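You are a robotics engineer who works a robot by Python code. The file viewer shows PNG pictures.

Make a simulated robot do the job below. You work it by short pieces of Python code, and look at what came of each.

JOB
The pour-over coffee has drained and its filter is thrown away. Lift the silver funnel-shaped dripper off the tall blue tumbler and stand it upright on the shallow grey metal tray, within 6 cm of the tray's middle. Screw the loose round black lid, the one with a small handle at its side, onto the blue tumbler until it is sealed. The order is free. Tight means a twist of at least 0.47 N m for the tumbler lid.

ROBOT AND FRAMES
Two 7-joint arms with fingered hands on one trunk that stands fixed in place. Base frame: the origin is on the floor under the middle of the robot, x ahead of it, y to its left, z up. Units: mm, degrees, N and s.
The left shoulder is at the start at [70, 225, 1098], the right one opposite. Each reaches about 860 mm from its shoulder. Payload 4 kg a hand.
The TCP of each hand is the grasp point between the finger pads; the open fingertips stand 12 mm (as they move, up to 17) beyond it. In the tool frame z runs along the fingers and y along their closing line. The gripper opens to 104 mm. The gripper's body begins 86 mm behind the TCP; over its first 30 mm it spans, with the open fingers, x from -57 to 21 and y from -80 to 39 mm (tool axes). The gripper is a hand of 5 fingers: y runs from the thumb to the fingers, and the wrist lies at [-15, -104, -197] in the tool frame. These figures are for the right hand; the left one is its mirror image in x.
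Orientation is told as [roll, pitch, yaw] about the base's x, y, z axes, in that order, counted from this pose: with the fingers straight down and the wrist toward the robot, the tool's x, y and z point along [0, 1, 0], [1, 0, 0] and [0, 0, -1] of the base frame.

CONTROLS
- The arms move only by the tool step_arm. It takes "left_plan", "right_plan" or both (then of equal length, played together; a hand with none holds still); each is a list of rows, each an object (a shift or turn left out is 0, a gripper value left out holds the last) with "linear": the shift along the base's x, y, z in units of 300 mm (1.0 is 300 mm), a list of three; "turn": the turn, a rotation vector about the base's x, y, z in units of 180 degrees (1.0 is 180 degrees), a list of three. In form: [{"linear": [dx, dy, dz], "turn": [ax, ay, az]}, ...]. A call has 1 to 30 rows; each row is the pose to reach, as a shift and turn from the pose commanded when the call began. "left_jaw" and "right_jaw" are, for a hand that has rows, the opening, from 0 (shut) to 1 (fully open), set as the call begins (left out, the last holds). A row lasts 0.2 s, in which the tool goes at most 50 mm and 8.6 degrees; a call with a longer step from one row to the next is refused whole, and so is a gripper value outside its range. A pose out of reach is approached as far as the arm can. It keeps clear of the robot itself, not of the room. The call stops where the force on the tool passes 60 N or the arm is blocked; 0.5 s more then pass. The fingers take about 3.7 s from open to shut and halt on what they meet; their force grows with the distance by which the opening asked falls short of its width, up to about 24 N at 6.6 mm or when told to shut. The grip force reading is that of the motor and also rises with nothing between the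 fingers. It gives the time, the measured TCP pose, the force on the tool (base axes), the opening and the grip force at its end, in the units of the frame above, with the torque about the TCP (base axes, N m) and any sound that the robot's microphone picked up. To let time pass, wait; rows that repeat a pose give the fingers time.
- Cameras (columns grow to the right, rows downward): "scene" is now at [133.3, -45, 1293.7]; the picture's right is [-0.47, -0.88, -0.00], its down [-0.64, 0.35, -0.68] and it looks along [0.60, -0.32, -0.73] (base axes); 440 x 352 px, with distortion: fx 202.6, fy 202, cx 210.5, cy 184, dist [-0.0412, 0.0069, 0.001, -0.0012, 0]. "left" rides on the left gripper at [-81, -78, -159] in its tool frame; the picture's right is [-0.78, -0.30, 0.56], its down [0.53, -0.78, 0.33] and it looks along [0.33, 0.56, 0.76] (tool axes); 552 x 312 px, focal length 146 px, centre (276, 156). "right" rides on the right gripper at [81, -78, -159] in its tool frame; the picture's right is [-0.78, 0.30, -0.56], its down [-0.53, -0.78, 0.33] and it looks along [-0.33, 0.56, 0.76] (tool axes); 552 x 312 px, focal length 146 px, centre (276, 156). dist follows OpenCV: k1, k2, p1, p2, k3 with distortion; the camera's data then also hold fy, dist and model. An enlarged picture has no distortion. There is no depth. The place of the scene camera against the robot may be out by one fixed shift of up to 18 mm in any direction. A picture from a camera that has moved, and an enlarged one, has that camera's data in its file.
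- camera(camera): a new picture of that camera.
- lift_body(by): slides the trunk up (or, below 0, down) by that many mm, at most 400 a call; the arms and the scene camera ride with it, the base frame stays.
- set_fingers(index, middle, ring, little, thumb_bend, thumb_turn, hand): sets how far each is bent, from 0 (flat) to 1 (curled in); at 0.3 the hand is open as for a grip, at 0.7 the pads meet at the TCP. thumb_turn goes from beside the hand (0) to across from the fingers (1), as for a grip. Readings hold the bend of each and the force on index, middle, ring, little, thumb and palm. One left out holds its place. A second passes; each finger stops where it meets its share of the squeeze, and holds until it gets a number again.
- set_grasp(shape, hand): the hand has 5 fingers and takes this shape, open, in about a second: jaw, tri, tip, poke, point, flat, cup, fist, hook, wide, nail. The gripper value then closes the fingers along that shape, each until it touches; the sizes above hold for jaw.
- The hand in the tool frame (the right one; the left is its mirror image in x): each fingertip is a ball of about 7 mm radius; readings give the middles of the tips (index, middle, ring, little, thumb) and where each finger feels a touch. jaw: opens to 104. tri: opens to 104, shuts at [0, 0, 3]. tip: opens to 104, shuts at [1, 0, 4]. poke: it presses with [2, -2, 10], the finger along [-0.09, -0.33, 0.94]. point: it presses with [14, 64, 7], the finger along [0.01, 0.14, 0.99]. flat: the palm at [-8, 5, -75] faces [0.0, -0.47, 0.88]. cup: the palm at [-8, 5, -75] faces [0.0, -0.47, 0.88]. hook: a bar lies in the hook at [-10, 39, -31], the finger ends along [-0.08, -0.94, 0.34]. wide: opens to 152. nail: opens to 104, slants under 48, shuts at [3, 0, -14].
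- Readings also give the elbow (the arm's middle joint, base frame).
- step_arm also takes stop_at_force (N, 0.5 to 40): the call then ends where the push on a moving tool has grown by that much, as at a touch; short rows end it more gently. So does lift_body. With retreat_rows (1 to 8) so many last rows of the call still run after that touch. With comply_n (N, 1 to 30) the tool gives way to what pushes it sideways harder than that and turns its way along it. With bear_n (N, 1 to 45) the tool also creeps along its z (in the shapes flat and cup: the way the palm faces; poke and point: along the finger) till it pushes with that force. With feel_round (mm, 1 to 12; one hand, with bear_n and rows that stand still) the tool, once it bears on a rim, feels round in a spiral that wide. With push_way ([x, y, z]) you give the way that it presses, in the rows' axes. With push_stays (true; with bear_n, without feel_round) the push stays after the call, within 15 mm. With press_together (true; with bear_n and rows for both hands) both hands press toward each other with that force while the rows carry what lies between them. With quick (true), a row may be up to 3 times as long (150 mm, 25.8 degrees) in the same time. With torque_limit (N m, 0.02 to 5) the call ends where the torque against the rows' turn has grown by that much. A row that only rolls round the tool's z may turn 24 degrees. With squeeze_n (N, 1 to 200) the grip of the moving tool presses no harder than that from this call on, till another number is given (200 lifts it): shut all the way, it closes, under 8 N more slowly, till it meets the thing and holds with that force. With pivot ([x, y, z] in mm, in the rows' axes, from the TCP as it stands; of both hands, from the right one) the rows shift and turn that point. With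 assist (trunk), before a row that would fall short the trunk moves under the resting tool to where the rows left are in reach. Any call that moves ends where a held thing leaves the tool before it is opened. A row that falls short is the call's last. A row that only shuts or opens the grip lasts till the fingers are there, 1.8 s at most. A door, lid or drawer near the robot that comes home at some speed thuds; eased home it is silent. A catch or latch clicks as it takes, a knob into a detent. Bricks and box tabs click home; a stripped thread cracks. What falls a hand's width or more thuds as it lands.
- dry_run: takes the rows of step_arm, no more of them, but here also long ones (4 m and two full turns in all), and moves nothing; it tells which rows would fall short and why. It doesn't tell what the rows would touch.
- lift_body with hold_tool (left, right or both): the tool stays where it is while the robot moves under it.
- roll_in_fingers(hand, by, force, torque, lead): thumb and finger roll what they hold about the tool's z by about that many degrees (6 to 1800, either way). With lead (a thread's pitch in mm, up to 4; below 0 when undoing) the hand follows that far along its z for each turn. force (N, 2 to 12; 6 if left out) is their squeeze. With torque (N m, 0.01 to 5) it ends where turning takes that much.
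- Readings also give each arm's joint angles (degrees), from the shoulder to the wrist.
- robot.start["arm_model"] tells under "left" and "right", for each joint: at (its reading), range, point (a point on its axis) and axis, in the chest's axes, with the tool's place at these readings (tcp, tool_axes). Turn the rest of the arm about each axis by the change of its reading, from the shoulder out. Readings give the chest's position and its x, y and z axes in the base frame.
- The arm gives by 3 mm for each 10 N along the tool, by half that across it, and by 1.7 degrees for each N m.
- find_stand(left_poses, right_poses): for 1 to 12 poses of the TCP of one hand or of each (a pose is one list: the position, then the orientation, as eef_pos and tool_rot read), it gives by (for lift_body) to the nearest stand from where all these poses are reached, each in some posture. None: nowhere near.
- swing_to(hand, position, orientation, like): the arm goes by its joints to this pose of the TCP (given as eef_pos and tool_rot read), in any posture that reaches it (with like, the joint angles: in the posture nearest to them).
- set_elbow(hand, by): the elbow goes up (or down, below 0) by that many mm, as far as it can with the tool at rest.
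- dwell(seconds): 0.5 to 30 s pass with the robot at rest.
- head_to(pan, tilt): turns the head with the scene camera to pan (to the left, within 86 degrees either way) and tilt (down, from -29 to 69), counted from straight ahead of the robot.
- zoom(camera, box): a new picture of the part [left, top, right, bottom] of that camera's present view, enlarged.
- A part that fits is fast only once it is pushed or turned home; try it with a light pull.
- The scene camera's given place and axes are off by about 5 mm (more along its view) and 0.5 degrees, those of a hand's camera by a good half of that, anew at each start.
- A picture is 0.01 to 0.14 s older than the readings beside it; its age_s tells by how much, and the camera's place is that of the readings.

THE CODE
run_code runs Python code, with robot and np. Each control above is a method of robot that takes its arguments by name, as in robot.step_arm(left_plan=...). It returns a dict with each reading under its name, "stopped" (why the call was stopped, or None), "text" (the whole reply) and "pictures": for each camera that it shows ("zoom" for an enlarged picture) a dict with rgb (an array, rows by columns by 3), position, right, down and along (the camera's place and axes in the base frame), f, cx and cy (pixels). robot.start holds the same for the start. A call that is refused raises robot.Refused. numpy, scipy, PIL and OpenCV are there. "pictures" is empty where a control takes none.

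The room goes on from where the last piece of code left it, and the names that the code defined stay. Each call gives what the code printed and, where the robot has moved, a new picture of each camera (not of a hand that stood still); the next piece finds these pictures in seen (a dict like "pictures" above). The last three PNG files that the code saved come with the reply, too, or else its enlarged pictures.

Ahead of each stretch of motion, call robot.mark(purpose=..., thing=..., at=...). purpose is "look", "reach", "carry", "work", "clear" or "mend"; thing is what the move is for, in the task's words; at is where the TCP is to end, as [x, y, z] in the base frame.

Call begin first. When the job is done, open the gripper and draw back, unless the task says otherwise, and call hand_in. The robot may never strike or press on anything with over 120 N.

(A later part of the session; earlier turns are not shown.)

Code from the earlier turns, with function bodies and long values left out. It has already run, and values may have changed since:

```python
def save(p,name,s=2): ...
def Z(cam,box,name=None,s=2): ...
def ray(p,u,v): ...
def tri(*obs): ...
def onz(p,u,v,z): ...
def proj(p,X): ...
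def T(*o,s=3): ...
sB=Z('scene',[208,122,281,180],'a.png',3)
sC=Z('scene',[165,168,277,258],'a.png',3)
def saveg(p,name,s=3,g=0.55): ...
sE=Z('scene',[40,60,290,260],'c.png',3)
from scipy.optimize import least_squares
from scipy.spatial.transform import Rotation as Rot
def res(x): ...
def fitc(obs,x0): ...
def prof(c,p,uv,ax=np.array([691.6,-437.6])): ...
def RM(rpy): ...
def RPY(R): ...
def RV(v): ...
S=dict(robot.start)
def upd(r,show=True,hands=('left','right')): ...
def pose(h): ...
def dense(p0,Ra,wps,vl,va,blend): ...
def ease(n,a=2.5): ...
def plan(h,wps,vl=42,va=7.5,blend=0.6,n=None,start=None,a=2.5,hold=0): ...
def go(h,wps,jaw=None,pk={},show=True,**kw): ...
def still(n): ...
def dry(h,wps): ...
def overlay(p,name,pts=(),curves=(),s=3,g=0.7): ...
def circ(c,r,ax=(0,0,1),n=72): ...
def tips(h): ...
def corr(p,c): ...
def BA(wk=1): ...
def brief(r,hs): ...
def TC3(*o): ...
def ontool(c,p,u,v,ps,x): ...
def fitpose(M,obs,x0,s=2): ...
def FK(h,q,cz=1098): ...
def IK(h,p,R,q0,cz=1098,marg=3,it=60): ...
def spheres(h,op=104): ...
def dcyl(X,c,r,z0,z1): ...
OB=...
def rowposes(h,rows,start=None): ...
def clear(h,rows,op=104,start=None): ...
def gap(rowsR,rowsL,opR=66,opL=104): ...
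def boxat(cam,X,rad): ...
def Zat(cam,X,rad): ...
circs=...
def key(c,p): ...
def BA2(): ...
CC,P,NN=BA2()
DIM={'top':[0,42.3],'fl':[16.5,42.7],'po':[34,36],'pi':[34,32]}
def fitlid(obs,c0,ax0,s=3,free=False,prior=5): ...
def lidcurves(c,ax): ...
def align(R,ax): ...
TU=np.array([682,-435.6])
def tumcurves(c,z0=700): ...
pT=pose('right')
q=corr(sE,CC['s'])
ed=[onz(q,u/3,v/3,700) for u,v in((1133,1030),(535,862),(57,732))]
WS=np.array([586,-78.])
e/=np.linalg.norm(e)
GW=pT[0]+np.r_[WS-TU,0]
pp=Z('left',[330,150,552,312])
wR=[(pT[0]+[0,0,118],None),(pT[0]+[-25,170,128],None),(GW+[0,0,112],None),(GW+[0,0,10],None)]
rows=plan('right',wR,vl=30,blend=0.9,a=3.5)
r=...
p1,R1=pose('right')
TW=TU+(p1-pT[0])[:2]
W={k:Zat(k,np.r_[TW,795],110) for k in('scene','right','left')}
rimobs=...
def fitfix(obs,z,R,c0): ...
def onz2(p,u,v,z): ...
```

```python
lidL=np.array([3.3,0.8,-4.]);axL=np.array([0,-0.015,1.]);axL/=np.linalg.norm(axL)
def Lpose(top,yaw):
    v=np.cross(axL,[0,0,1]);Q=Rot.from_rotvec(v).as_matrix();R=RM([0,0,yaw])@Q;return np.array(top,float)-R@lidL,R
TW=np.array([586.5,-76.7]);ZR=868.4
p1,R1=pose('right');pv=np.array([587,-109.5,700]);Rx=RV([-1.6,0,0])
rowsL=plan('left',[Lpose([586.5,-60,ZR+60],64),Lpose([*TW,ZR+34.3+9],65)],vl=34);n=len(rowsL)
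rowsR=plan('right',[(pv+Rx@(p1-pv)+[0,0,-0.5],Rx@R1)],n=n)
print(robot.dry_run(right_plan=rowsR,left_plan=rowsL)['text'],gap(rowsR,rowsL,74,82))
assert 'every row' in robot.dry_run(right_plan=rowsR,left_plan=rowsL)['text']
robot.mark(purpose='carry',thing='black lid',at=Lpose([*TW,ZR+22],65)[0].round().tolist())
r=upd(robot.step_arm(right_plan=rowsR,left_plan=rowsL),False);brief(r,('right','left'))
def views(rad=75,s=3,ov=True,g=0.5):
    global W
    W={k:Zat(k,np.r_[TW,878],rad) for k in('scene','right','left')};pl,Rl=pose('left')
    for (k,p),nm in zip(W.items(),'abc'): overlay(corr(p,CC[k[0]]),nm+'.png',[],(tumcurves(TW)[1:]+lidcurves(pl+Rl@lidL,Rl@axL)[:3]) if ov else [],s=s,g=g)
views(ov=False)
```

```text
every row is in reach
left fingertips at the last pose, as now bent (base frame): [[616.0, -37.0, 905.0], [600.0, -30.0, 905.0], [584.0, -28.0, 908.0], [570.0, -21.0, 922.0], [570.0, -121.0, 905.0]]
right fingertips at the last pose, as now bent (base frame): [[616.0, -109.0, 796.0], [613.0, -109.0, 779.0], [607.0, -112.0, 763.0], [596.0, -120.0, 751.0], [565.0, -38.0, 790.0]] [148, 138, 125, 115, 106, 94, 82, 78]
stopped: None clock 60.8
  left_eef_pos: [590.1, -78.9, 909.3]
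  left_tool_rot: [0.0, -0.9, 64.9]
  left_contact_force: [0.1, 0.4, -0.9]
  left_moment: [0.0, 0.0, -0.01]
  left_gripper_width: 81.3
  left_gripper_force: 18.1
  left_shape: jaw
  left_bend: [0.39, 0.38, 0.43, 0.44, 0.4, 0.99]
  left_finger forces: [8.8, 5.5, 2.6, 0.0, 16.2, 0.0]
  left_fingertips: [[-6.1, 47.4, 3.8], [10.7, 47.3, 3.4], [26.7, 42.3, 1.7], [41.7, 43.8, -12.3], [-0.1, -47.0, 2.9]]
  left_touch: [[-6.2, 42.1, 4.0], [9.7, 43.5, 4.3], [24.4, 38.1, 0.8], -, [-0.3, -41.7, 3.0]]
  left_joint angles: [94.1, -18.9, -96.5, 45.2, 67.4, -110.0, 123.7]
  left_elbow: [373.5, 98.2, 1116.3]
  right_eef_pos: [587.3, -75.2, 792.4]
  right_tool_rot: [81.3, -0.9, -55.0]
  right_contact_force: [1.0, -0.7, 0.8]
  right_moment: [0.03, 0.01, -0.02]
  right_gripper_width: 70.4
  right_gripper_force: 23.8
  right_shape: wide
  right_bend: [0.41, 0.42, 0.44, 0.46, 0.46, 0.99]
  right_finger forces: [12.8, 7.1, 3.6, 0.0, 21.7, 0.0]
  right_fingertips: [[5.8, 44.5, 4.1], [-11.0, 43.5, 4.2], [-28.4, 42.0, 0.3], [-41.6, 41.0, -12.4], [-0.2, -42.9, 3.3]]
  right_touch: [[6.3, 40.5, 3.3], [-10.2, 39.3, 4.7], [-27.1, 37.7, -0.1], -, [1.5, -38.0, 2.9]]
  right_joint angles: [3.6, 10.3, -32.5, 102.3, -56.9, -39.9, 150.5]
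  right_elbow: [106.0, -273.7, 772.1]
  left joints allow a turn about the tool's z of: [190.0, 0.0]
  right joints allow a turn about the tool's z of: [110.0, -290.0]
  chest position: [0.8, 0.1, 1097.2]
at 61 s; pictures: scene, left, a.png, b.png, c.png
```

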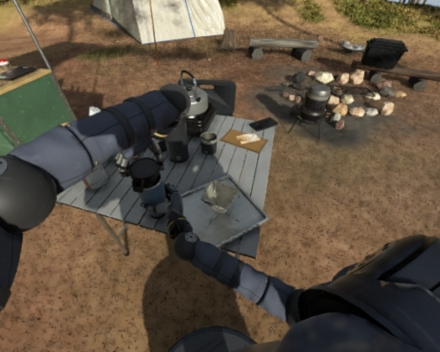

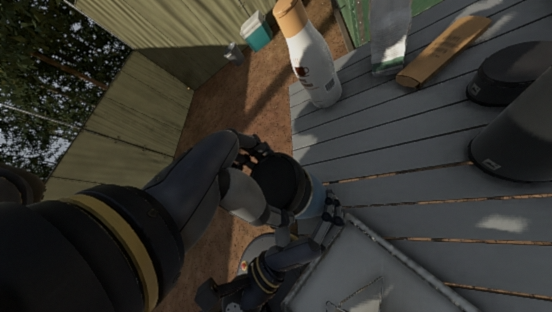

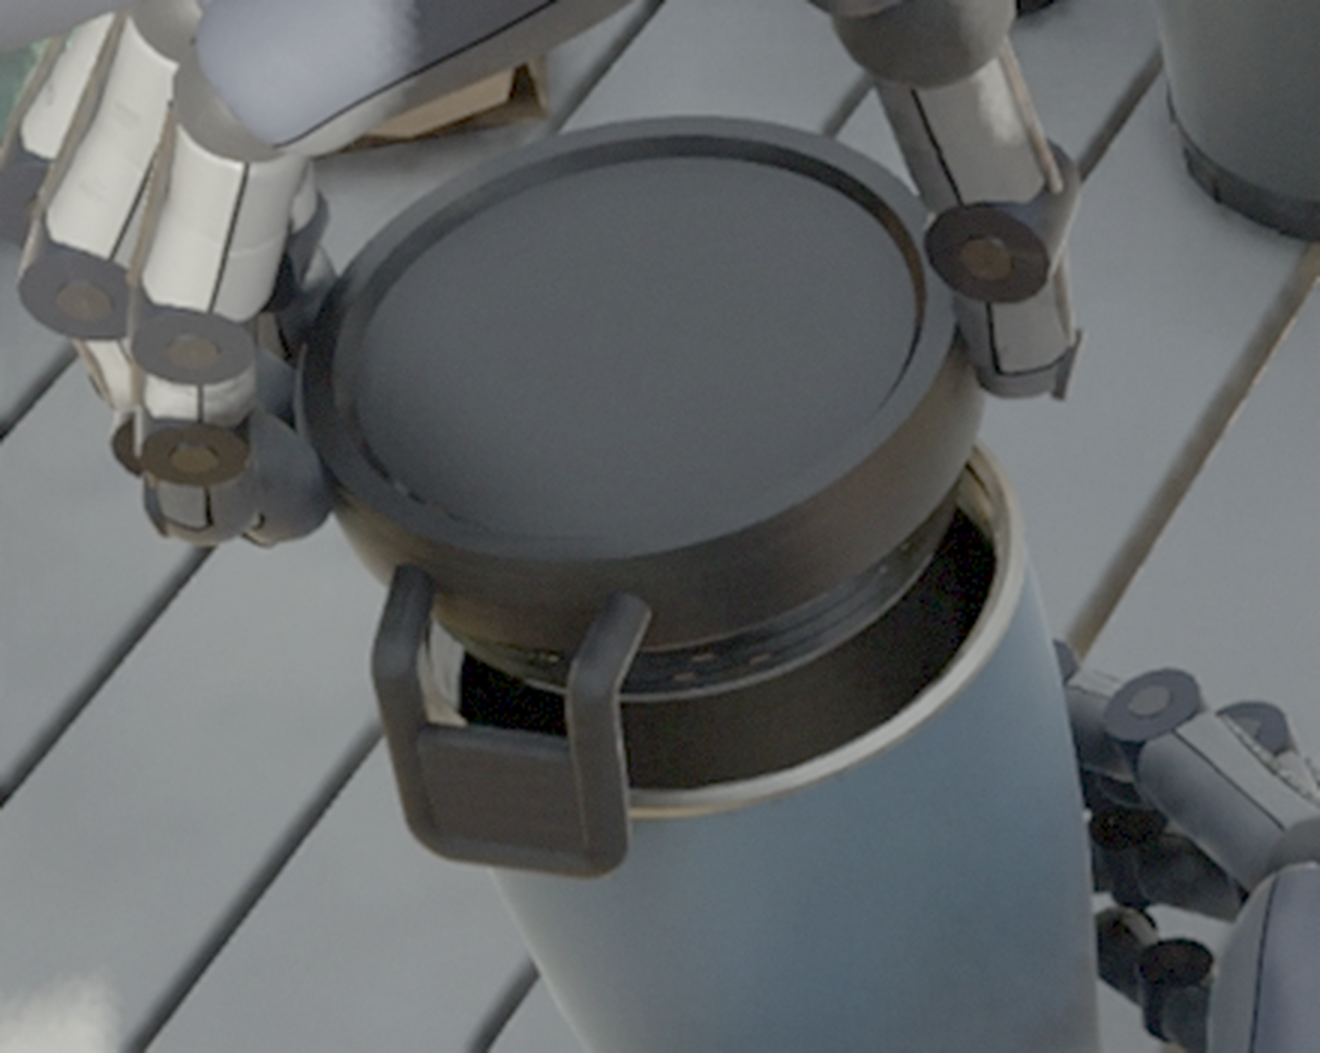

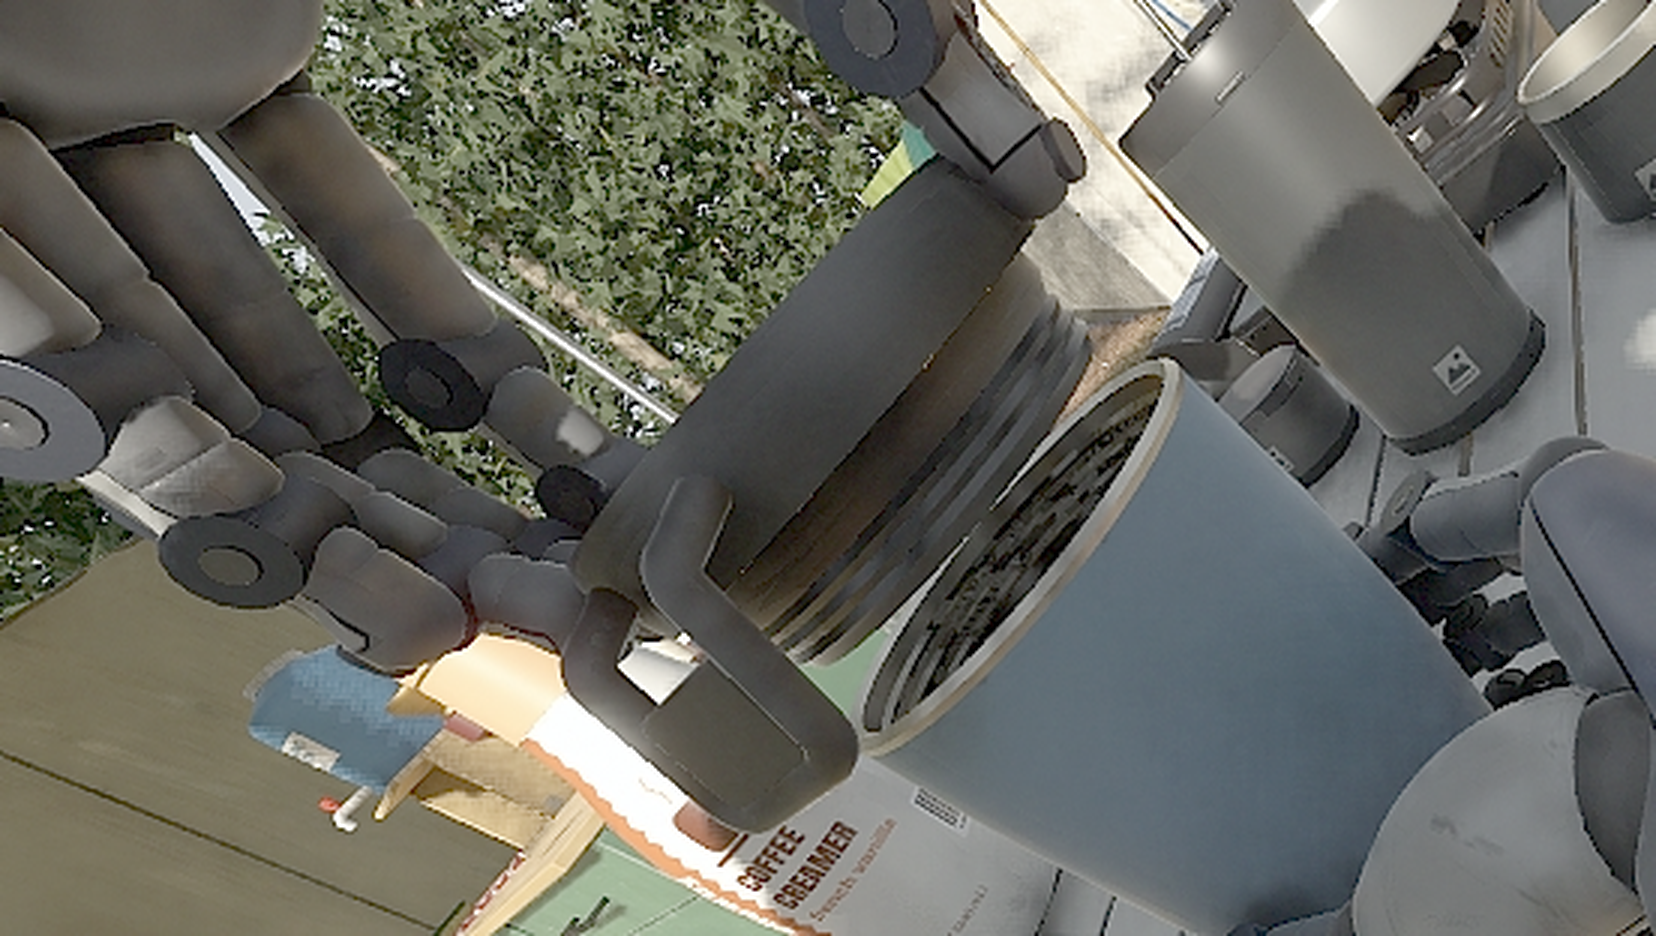

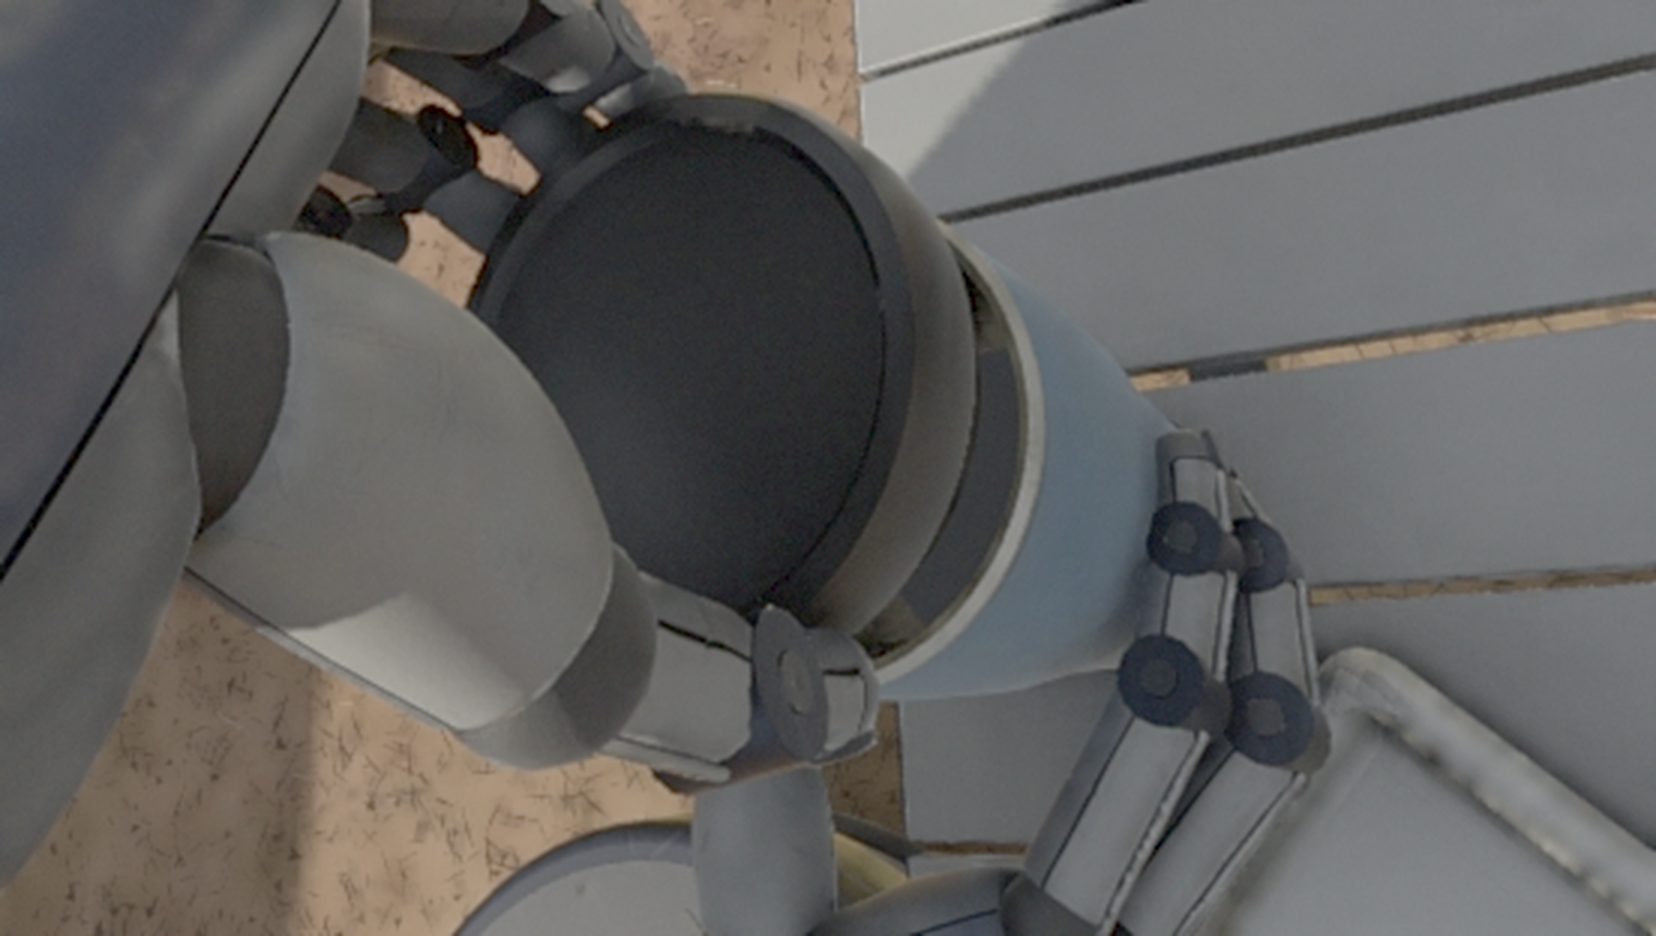

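```python
DT={'ri':(0,38.6),'ro':(0,41.8)}
def fitboth(obs,s=3):
    pl,Rl=pose('left');c0=pl+Rl@lidL;ci={'s':0,'r':1,'l':2}
    def f(x):
        aL=np.array([x[3]/57.3,x[4]/57.3,-1]);aL/=np.linalg.norm(aL);aT=np.array([x[8]/57.3,x[9]/57.3,-1]);aT/=np.linalg.norm(aT);N=x[10:].reshape(3,6);r=[]
        for c,p,k,uv in obs:
            cen,ax,(h,R)=(x[:3],aL,DIM[k]) if k in DIM else (x[5:8],aT,DT[k])
            q=corr(p,CC[c]+N[ci[c]]);C=proj(q,circ(cen+h*ax,R,ax,360));T=np.roll(C,-1,0)-np.roll(C,1,0);T/=np.linalg.norm(T,axis=1)[:,None];sc=((cen-q['position'])@q['along'])/q['f']
            for u,v in uv:
                d=np.array([u,v])/s-C;i=np.argmin((d**2).sum(1));r.append((d[i,0]*T[i,1]-d[i,1]*T[i,0])*sc/0.6)
        return np.r_[r,x[3:5]/3,x[8:10]/0.8,(N/[1.5,1.5,1.5,.2,.2,.2]).ravel()]
    o=least_squares(f,np.r_[c0,0,0,TW,ZR,0,0,np.zeros(18)],loss='soft_l1');x=o.x
    print('lid',x[:3].round(1),'tilt(down-axis xy)',x[3:5].round(1),'| rim',x[5:8].round(1),x[8:10].round(1),'| lid-rim',(x[:3]-x[5:8]).round(1),'rms',np.sqrt(np.mean(o.fun**2)).round(2),'nominal lid',c0.round(1));print(x[10:].reshape(3,6).round(1))
    return x
s_,r_,l_=W['scene'],W['right'],W['left']
obs=[('s',s_,'top',[(690,116),(560,134),(440,186),(345,275),(300,385),(335,485),(450,548),(600,560),(750,523),(880,440),(955,320),(900,185),(810,132)]),
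('s',s_,'fl',[(690,648),(800,608),(900,545),(965,465),(985,400),(500,645),(375,575)]),
('s',s_,'po',[(650,702),(760,682),(860,630),(935,555),(530,686)]),
('s',s_,'ri',[(650,792),(780,775),(890,720),(970,635),(1008,545),(985,480)]),
('s',s_,'ro',[(1023,530),(995,460)]),
('r',r_,'top',[(930,157),(860,215),(760,325),(665,432),(590,525)]),
('r',r_,'fl',[(1030,228),(985,295),(925,365),(830,475),(742,572)]),
('r',r_,'po',[(1091,345),(1060,420),(1000,505),(930,580),(860,645),(820,664)]),
('r',r_,'ri',[(1160,378),(1140,440),(1080,535),(1000,630),(930,700),(878,733),(880,690),(930,600),(1060,445),(1120,390)]),
('r',r_,'ro',[(1160,359),(1100,390),(1030,465),(900,625),(864,700),(860,740)]),
('l',l_,'top',[(470,300),(520,200),(600,130),(700,97),(800,112),(880,200),(913,320),(895,450),(840,565)]),
('l',l_,'fl',[(930,220),(968,300),(976,380),(955,490),(900,590),(855,630)]),
('l',l_,'ri',[(975,265),(1015,345),(1028,430),(1005,535),(950,620),(885,668)]),
('l',l_,'ro',[(990,265),(1030,345),(1043,430),(1018,545),(960,632),(890,682)])]
x=fitboth(obs)
```

```text
lid [587.8 -77.3 913.8] tilt(down-axis xy) [ 1.  -0.5] | rim [586.4 -78.2 867.7] [-0.2 -0.5] | lid-rim [ 1.4  0.8 46. ] rms 0.76 nominal lid [587.4 -76.8 913.3]
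[[-0.1  0.5 -0.1 -0.  -0.  -0. ]
 [-0.5 -0.4 -0.8  0.1 -0.  -0. ]
 [ 1.3 -0.2  0.2  0.  -0.1  0. ]]
at 61 s; pictures: none, as the robot has not moved
```

```python
pl,Rl=pose('left');top=pl+Rl@lidL
Rn=RV([0,0.9,0])@Rl;TW=top[:2]+[-1.4,-0.8]
axL=Rn.T@[0,0,-1.];print(axL,TW)
r=go('left',[Lpose([*TW,top[2]-9],65),Lpose([*TW,top[2]-33],65)],show=False,pk=dict(vl=3,a=0.5),stop_at_force=5);brief(r,('left','right'))
pl,Rl=pose('left');print('top',pl+Rl@lidL)
views(ov=False,s=2)
```

```text
[-0.01422406 -0.00904317  0.99985794] [586.0242885  -77.63267247]
stopped: stopped in row 12 (left hand): the force on the tool changed by as much as was asked; the commanded pose now lies on the row's line, as far along as the tool got clock 63.7
  left_eef_pos: [587.6, -79.6, 882.7]
  left_tool_rot: [0.8, -0.3, 65.1]
  left_contact_force: [-0.7, 0.7, 1.9]
  left_moment: [-0.04, 0.04, 0.01]
  left_gripper_width: 81.6
  left_gripper_force: 18.2
  left_shape: jaw
  left_bend: [0.39, 0.38, 0.43, 0.44, 0.39, 0.99]
  left_finger forces: [8.8, 5.2, 1.9, 0.1, 15.7, 0.0]
  left_fingertips: [[-7.2, 47.5, 3.9], [10.7, 47.3, 3.4], [27.8, 42.9, 1.1], [41.7, 43.8, -12.3], [-0.1, -47.0, 2.9]]
  left_touch: [[-6.7, 43.9, 3.9], [10.0, 43.0, 4.2], [25.2, 37.5, 1.3], -, [0.9, -42.4, 2.0]]
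  left_joint angles: [91.9, -19.3, -98.8, 44.5, 68.3, -108.0, 124.7]
  left_elbow: [374.2, 97.3, 1102.6]
  right_eef_pos: [587.0, -75.0, 792.4]
  right_tool_rot: [81.2, -0.4, -55.0]
  right_contact_force: [0.8, 0.3, -1.5]
  right_moment: [0.12, 0.09, 0.01]
  right_gripper_width: 70.5
  right_gripper_force: 24.3
  right_shape: wide
  right_bend: [0.41, 0.42, 0.44, 0.46, 0.46, 0.99]
  right_finger forces: [12.9, 6.9, 3.5, 0.0, 22.0, 0.0]
  right_fingertips: [[5.8, 44.5, 4.1], [-10.9, 43.1, 4.3], [-28.4, 42.0, 0.3], [-41.6, 41.0, -12.4], [-0.2, -42.9, 3.3]]
  right_touch: [[5.4, 39.8, 4.3], [-9.8, 39.9, 3.9], [-26.5, 37.0, -0.1], -, [-0.8, -38.1, 3.2]]
  right_joint angles: [3.6, 10.2, -32.5, 102.5, -56.3, -40.1, 150.2]
  right_elbow: [106.0, -273.7, 772.1]
  left joints allow a turn about the tool's z of: [190.0, 0.0]
  chest position: [0.6, 0.2, 1097.3]
  stopped in row 12 (left hand): the force on the tool changed by as much as was asked; the commanded pose now lies on the row's line, as far along as the tool got
top [584.98560898 -77.52782027 886.7498186 ]
at 64 s; pictures: scene, left, a.png, b.png, c.png
```

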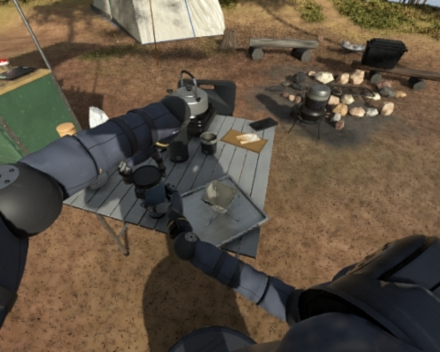

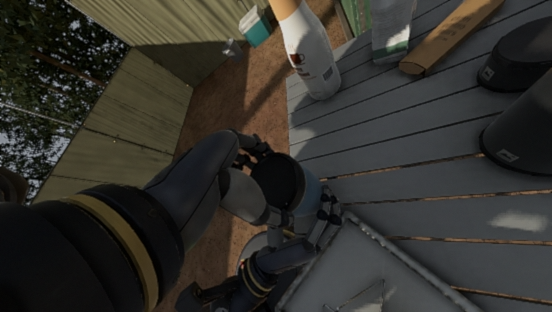

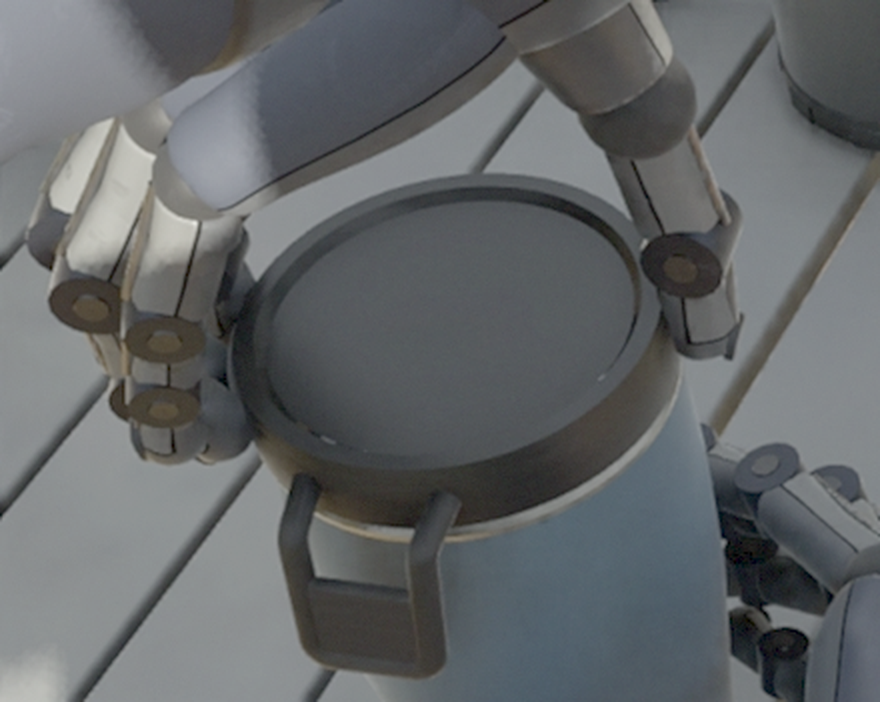

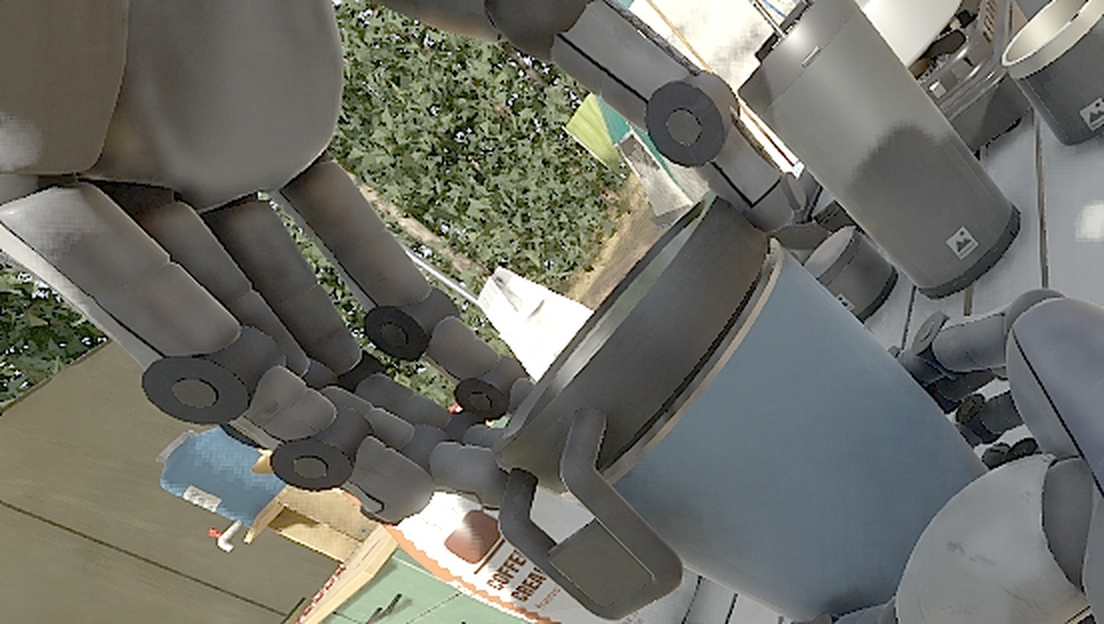

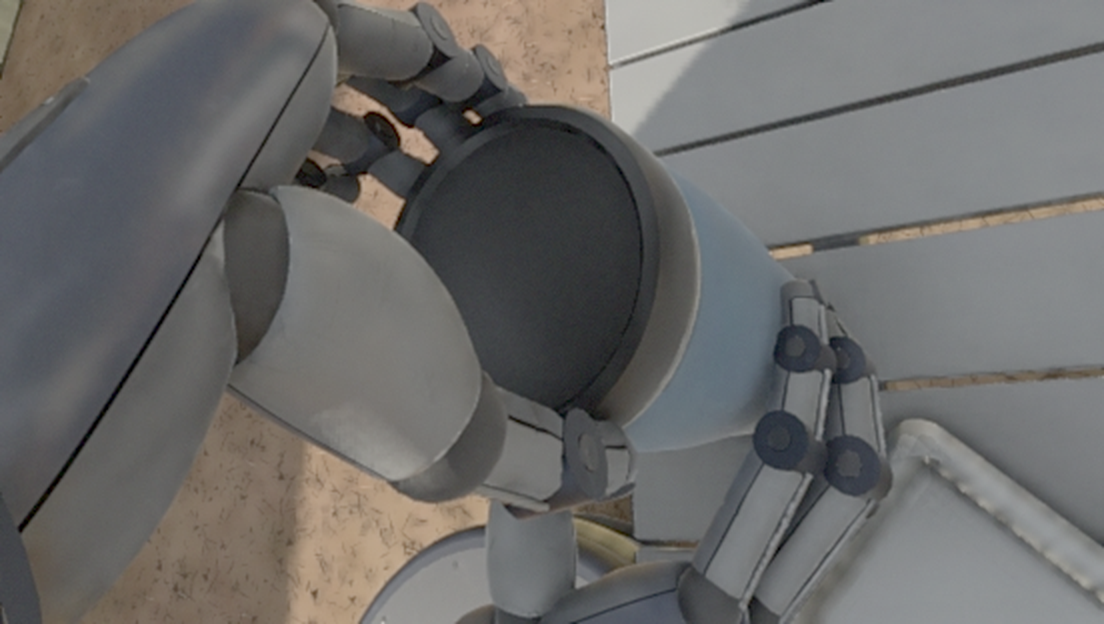

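```python
def gapview(name):
    p=Z('right',[203,108,269,180]);saveg(p,name,3,0.5);return p
g0=gapview('g0.png')
def turnrows(deg,n,a=1.5): return [{'linear':[0,0,0],'turn':[0,0,float(deg*e/180)]} for e in ease(n,a)]
pl,Rl=pose('left');pvt=(Rl@lidL).tolist()
rows=turnrows(-180,27)
print(robot.dry_run(left_plan=rows)['text'].split('\n')[0])
robot.mark(purpose='work',thing='black lid',at=pl.round().tolist())
r=upd(robot.step_arm(left_plan=rows,pivot=pvt,bear_n=4,torque_limit=0.5),False);brief(r,('left','right'))
pl,Rl=pose('left');print('top',pl+Rl@lidL)
views(ov=False,s=2)
```

```text
every row is in reach
stopped: None clock 69.5
  left_eef_pos: [582.2, -74.4, 880.0]
  left_tool_rot: [0.7, -0.6, -114.4]
  left_contact_force: [-1.2, 0.5, 4.0]
  left_moment: [0.1, -0.11, 0.1]
  left_gripper_width: 78.7
  left_gripper_force: 17.8
  left_shape: jaw
  left_bend: [0.39, 0.39, 0.43, 0.44, 0.41, 0.98]
  left_finger forces: [9.8, 5.1, 2.4, 0.1, 16.1, 0.0]
  left_fingertips: [[-6.1, 47.2, 4.3], [10.7, 47.3, 3.4], [27.2, 41.3, 1.2], [41.7, 43.8, -12.3], [-0.6, -46.9, 3.1]]
  left_touch: [[-6.1, 43.4, 3.8], [9.9, 42.8, 4.0], [23.9, 38.0, 1.5], -, [-0.7, -43.0, 2.8]]
  left_joint angles: [82.5, 1.4, -76.6, 45.8, 110.9, -81.6, -73.1]
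  left_elbow: [395.4, 213.0, 1057.6]
  right_eef_pos: [587.2, -75.1, 792.7]
  right_tool_rot: [81.2, -0.7, -55.2]
  right_contact_force: [1.8, -0.3, -2.6]
  right_moment: [0.06, 0.11, -0.07]
  right_gripper_width: 70.4
  right_gripper_force: 23.9
  right_shape: wide
  right_bend: [0.41, 0.42, 0.44, 0.46, 0.46, 0.99]
  right_finger forces: [13.0, 6.8, 3.7, 0.1, 22.0, 0.0]
  right_fingertips: [[5.8, 44.5, 4.1], [-10.9, 43.1, 4.3], [-28.4, 42.0, 0.3], [-41.6, 41.0, -12.4], [-0.2, -42.9, 3.3]]
  right_touch: [[6.7, 40.8, 3.3], [-10.7, 38.7, 4.0], [-27.6, 37.4, 0.0], -, [0.4, -38.1, 2.6]]
  right_joint angles: [3.6, 10.1, -32.5, 102.4, -56.6, -40.2, 150.3]
  right_elbow: [105.8, -271.7, 774.1]
  left joints allow a turn about the tool's z of: [20.0, -190.0]
  chest position: [0.5, 0.1, 1097.4]
top [584.84753996 -76.43293471 884.04817349]
at 69 s; pictures: scene, left, a.png, b.png, c.png
```

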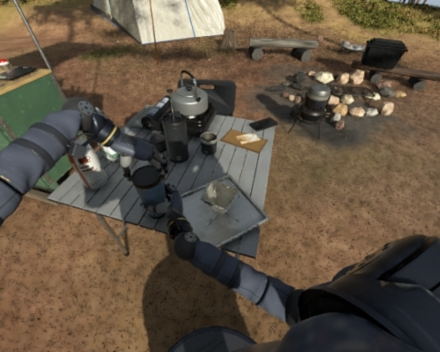

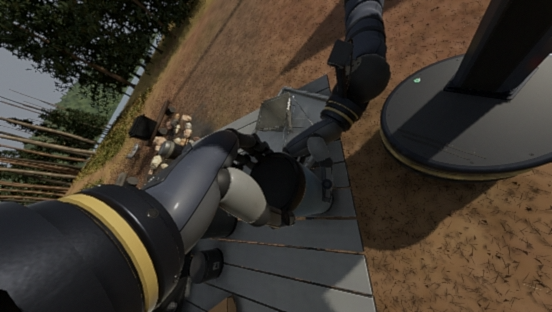

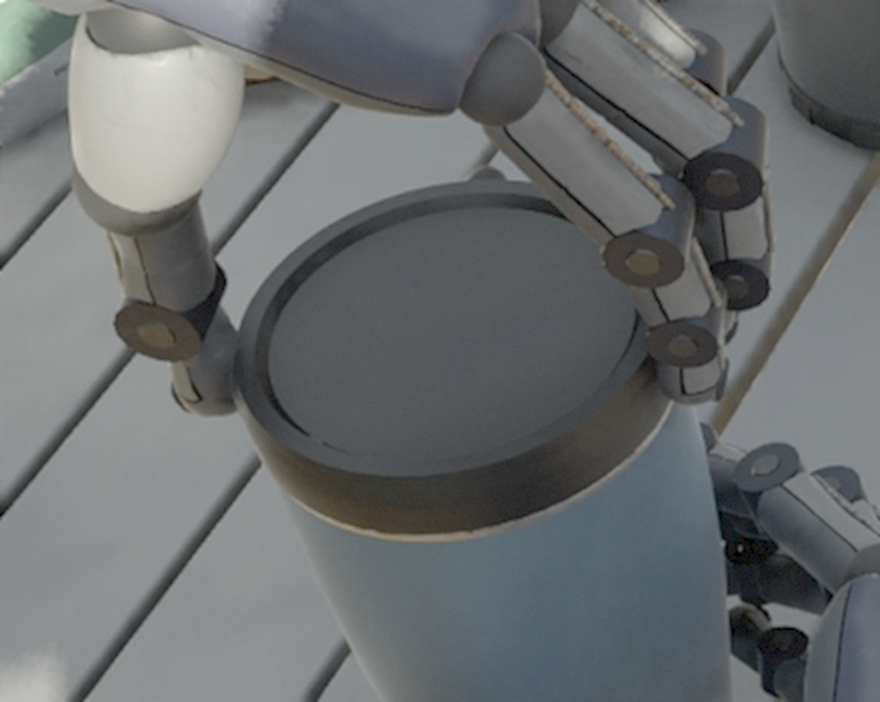

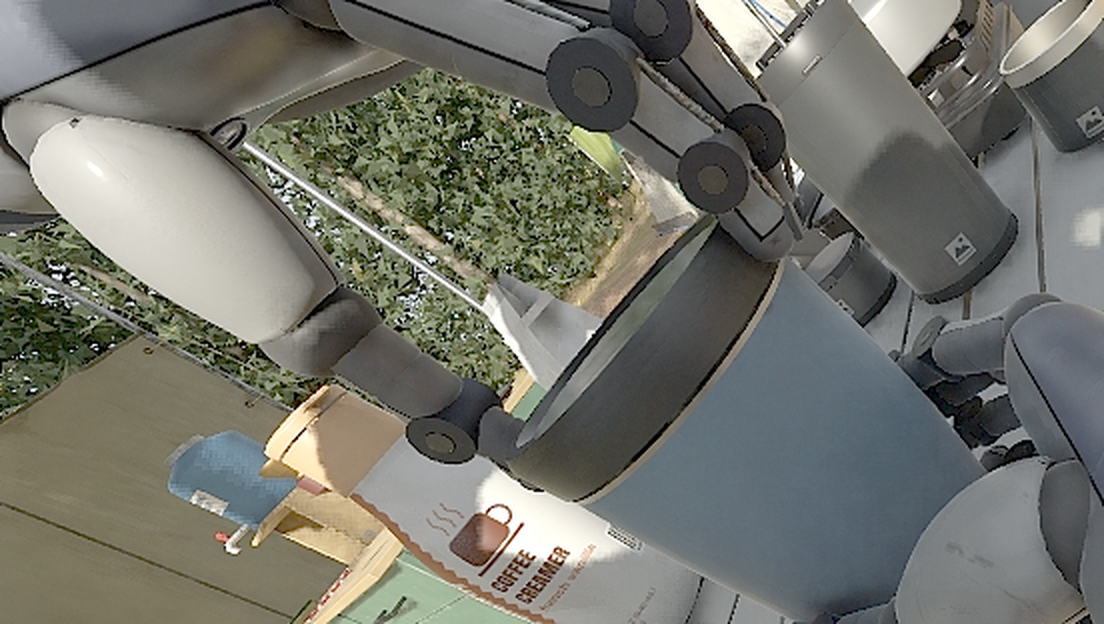

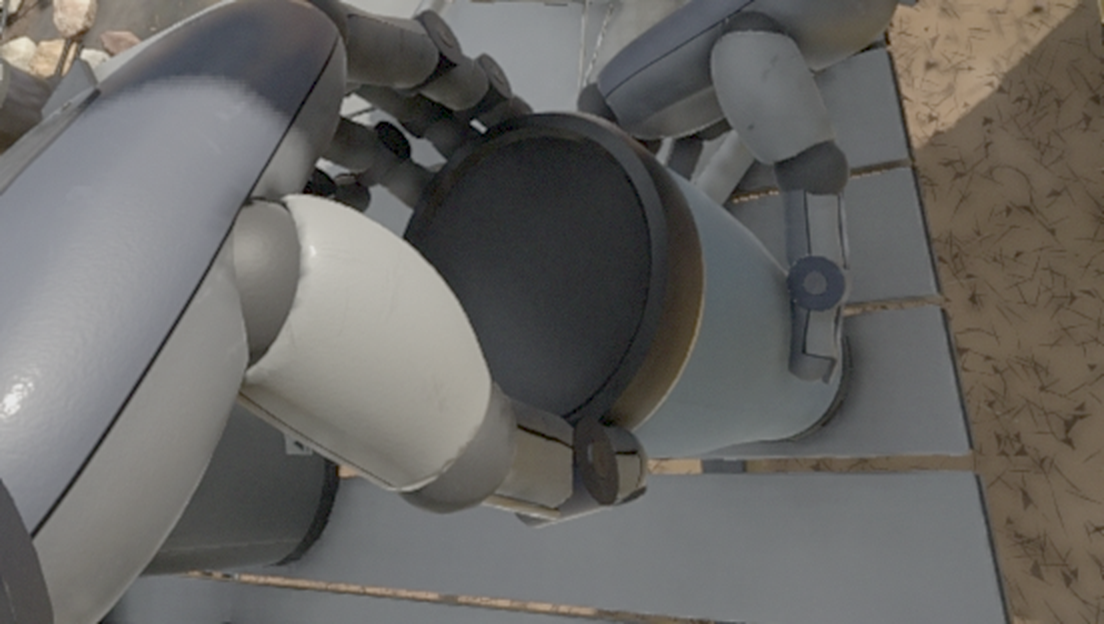

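```python
TW=np.array([585.4,-77.0]);zt=883.8
r=upd(robot.step_arm(left_plan=still(1),left_jaw=0.97),False)
pl,Rl=pose('left');print('top',pl+Rl@lidL,S['left_gripper_width'])
wp=[Lpose([*TW,zt+18],-108),Lpose([*TW,zt+19],-30),Lpose([*TW,zt+18],26),Lpose([*TW,zt],45)]
r=go('left',wp,show=False,pk=dict(vl=14,va=8,blend=0.4,a=2));brief(r,('left',))
pl,Rl=pose('left');print('top',pl+Rl@lidL)
views(ov=True,s=2)
```

```text
top [585.12312086 -76.36695009 882.54684498] 97.2
stopped: None clock 76.0
  left_eef_pos: [587.9, -80.9, 878.3]
  left_tool_rot: [0.8, -0.3, 44.9]
  left_contact_force: [0.5, 0.1, -0.4]
  left_moment: [0.03, 0.04, -0.01]
  left_gripper_width: 97.2
  left_gripper_force: 0.1
  left_shape: jaw
  left_bend: [0.32, 0.31, 0.31, 0.31, 0.34, 0.97]
  left_finger forces: [0.0, 0.1, 0.0, 0.0, 0.1, 0.0]
  left_fingertips: [[-7.3, 55.8, 4.2], [11.2, 56.6, 4.7], [26.9, 58.0, 1.0], [42.7, 57.5, -20.0], [0.2, -59.2, 2.4]]
  left_joint angles: [88.8, -11.0, -92.5, 61.2, 56.5, -104.5, 113.3]
  left_elbow: [390.3, 143.5, 1090.1]
  left joints allow a turn about the tool's z of: [170.0, -20.0]
  chest position: [0.8, -0.0, 1097.5]
top [586.1619322  -78.05252927 882.3498186 ]
at 76 s; pictures: scene, left, a.png, b.png, c.png
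```

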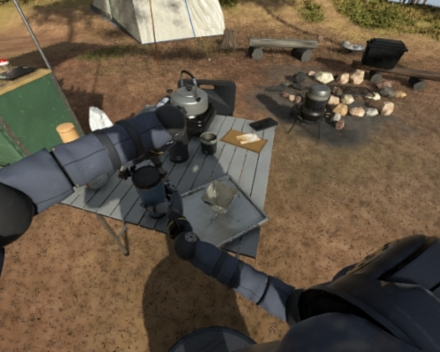

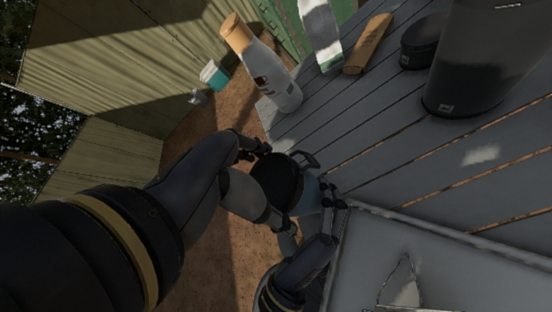

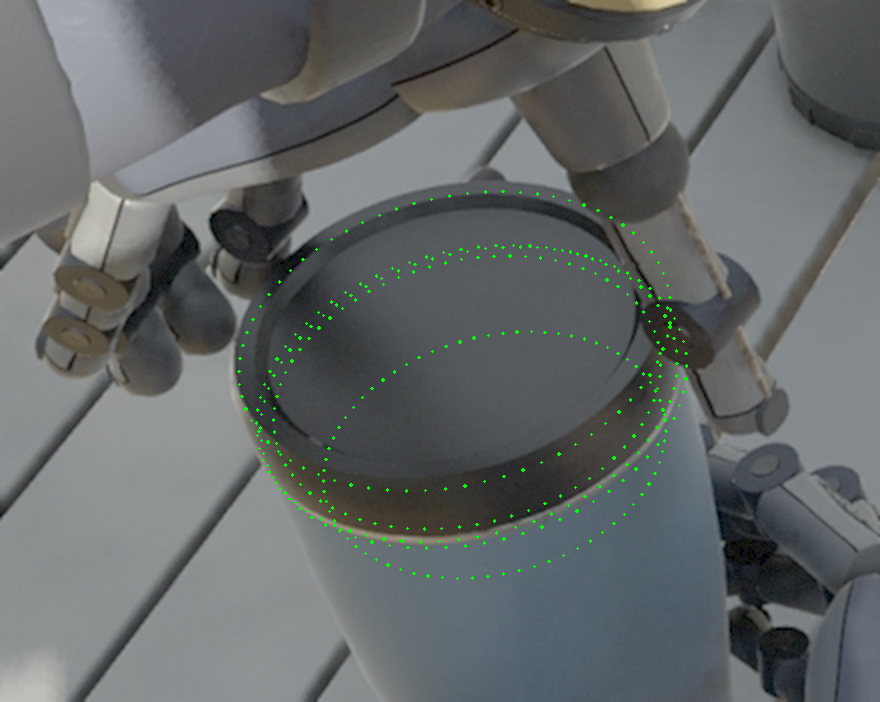

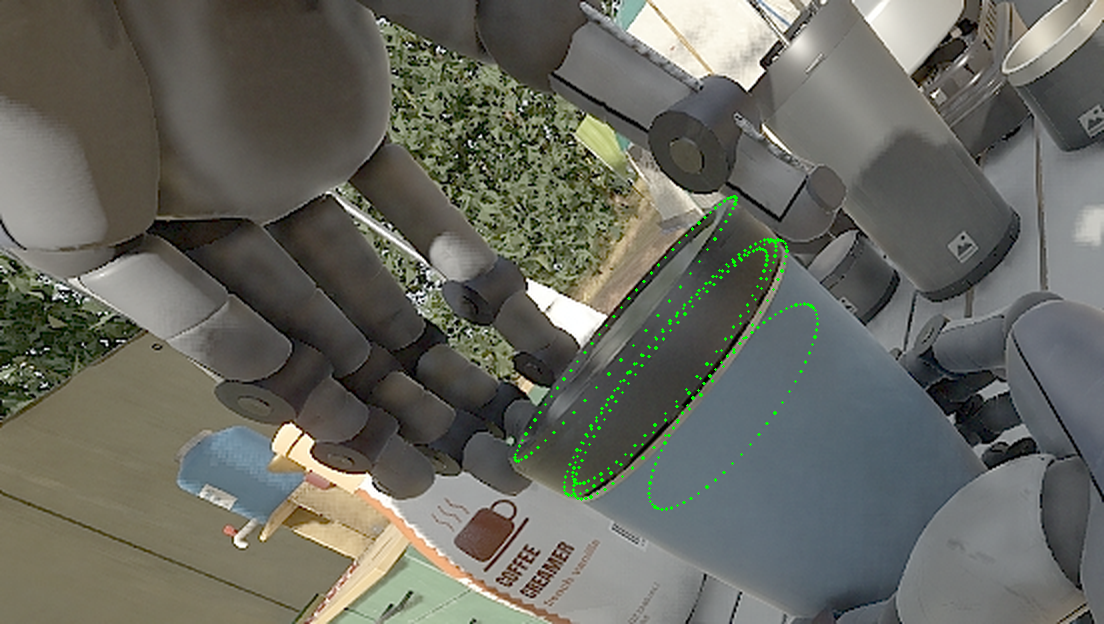

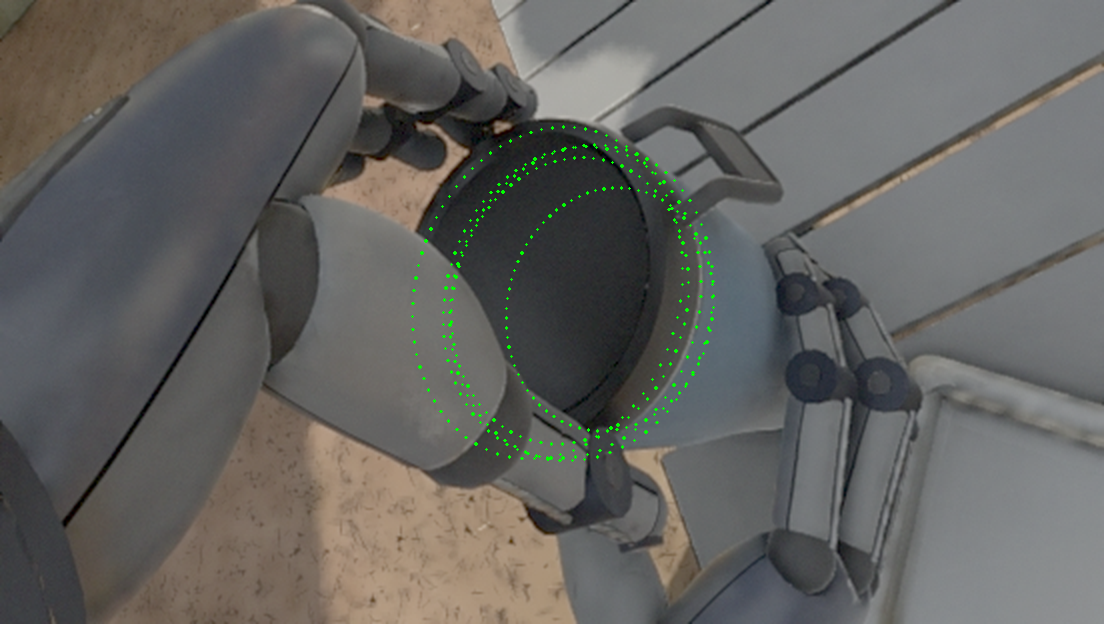

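```python
pl,Rl=pose('left')
r=go('left',[(pl+[-0.2,1.0,2.2],None)],jaw=0.58,squeeze_n=24,show=False,pk=dict(hold=5));brief(r,('left',))
pl,Rl=pose('left');pvt=(Rl@lidL).tolist()
if S['left_finger forces'][4]>15:
    rows=turnrows(-150,30,a=1)
    r=upd(robot.step_arm(left_plan=rows,pivot=pvt,bear_n=3,torque_limit=0.55),False);brief(r,('left','right'))
    pl,Rl=pose('left');print('top',pl+Rl@lidL)
views(ov=False,s=2)
```

```text
stopped: None clock 77.6
  left_eef_pos: [587.6, -79.4, 879.7]
  left_tool_rot: [0.9, -0.1, 45.1]
  left_contact_force: [-2.3, -2.6, 0.2]
  left_mean force: [-0.89, -1.39, -0.1]
  left_moment: [-0.21, 0.06, -0.08]
  left_gripper_width: 81.7
  left_gripper_force: 24.0
  left_shape: jaw
  left_bend: [0.37, 0.37, 0.41, 0.4, 0.43, 0.99]
  left_finger forces: [9.6, 7.9, 2.3, 0.0, 22.4, 0.0]
  left_fingertips: [[-5.8, 49.5, 5.2], [11.4, 50.1, 4.2], [27.6, 45.1, -0.5], [43.3, 47.5, -13.3], [-0.4, -45.5, 3.2]]
  left_touch: [[-4.9, 44.3, -0.4], [11.3, 44.9, 3.9], [24.7, 41.7, 0.3], -, [0.7, -40.3, 2.6]]
  left_joint angles: [88.9, -10.8, -92.3, 61.4, 56.6, -104.7, 113.3]
  left_elbow: [387.8, 142.5, 1092.6]
  left joints allow a turn about the tool's z of: [170.0, -20.0]
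  chest position: [1.1, 0.1, 1097.5]
stopped: stopped in row 18 (left hand): the torque grew by the amount asked; the commanded pose is now the measured one clock 82.0
  left_eef_pos: [582.8, -79.6, 879.0]
  left_tool_rot: [0.7, -0.2, -37.5]
  left_contact_force: [-1.9, -0.5, 1.0]
  left_moment: [-0.01, 0.03, 0.41]
  left_gripper_width: 81.3
  left_gripper_force: 24.1
  left_shape: jaw
  left_bend: [0.37, 0.37, 0.41, 0.4, 0.44, 0.99]
  left_finger forces: [8.9, 8.2, 2.4, 0.0, 21.5, 0.1]
  left_fingertips: [[-5.8, 49.5, 5.2], [11.4, 50.1, 4.2], [27.4, 44.9, -0.1], [43.3, 47.5, -13.3], [-1.5, -45.3, 2.4]]
  left_touch: [[-5.0, 43.8, -0.2], [11.0, 45.0, 3.9], [24.9, 40.6, -0.3], -, [-1.0, -40.7, 2.3]]
  left_joint angles: [86.9, 14.0, -89.6, 86.4, 62.9, -60.3, 41.3]
  left_elbow: [395.6, 283.2, 1080.9]
  right_eef_pos: [589.1, -76.2, 791.7]
  right_tool_rot: [81.0, -0.5, -56.6]
  right_contact_force: [2.1, 1.4, -1.5]
  right_moment: [0.0, 0.07, -0.4]
  right_gripper_width: 70.7
  right_gripper_force: 24.4
  right_shape: wide
  right_bend: [0.41, 0.43, 0.44, 0.46, 0.45, 0.99]
  right_finger forces: [12.3, 6.7, 3.1, 0.0, 22.9, 0.0]
  right_fingertips: [[6.6, 43.5, 4.5], [-10.9, 43.1, 4.3], [-27.9, 41.2, 0.6], [-41.6, 41.0, -12.4], [-0.2, -42.9, 3.3]]
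  right_touch: [[5.3, 39.7, 3.1], [-9.9, 38.0, 4.5], [-28.0, 36.1, 0.2], -, [0.5, -38.7, 2.5]]
  right_joint angles: [3.7, 9.0, -32.4, 102.0, -57.7, -41.5, 150.3]
  right_elbow: [109.0, -266.7, 773.5]
  left joints allow a turn about the tool's z of: [90.0, -110.0]
  chest position: [0.8, 0.2, 1097.5]
  stopped in row 18 (left hand): the torque grew by the amount asked; the commanded pose is now the measured one
top [585.40250454 -77.4993202  883.04278549]
at 82 s; pictures: scene, left, a.png, b.png, c.png
```

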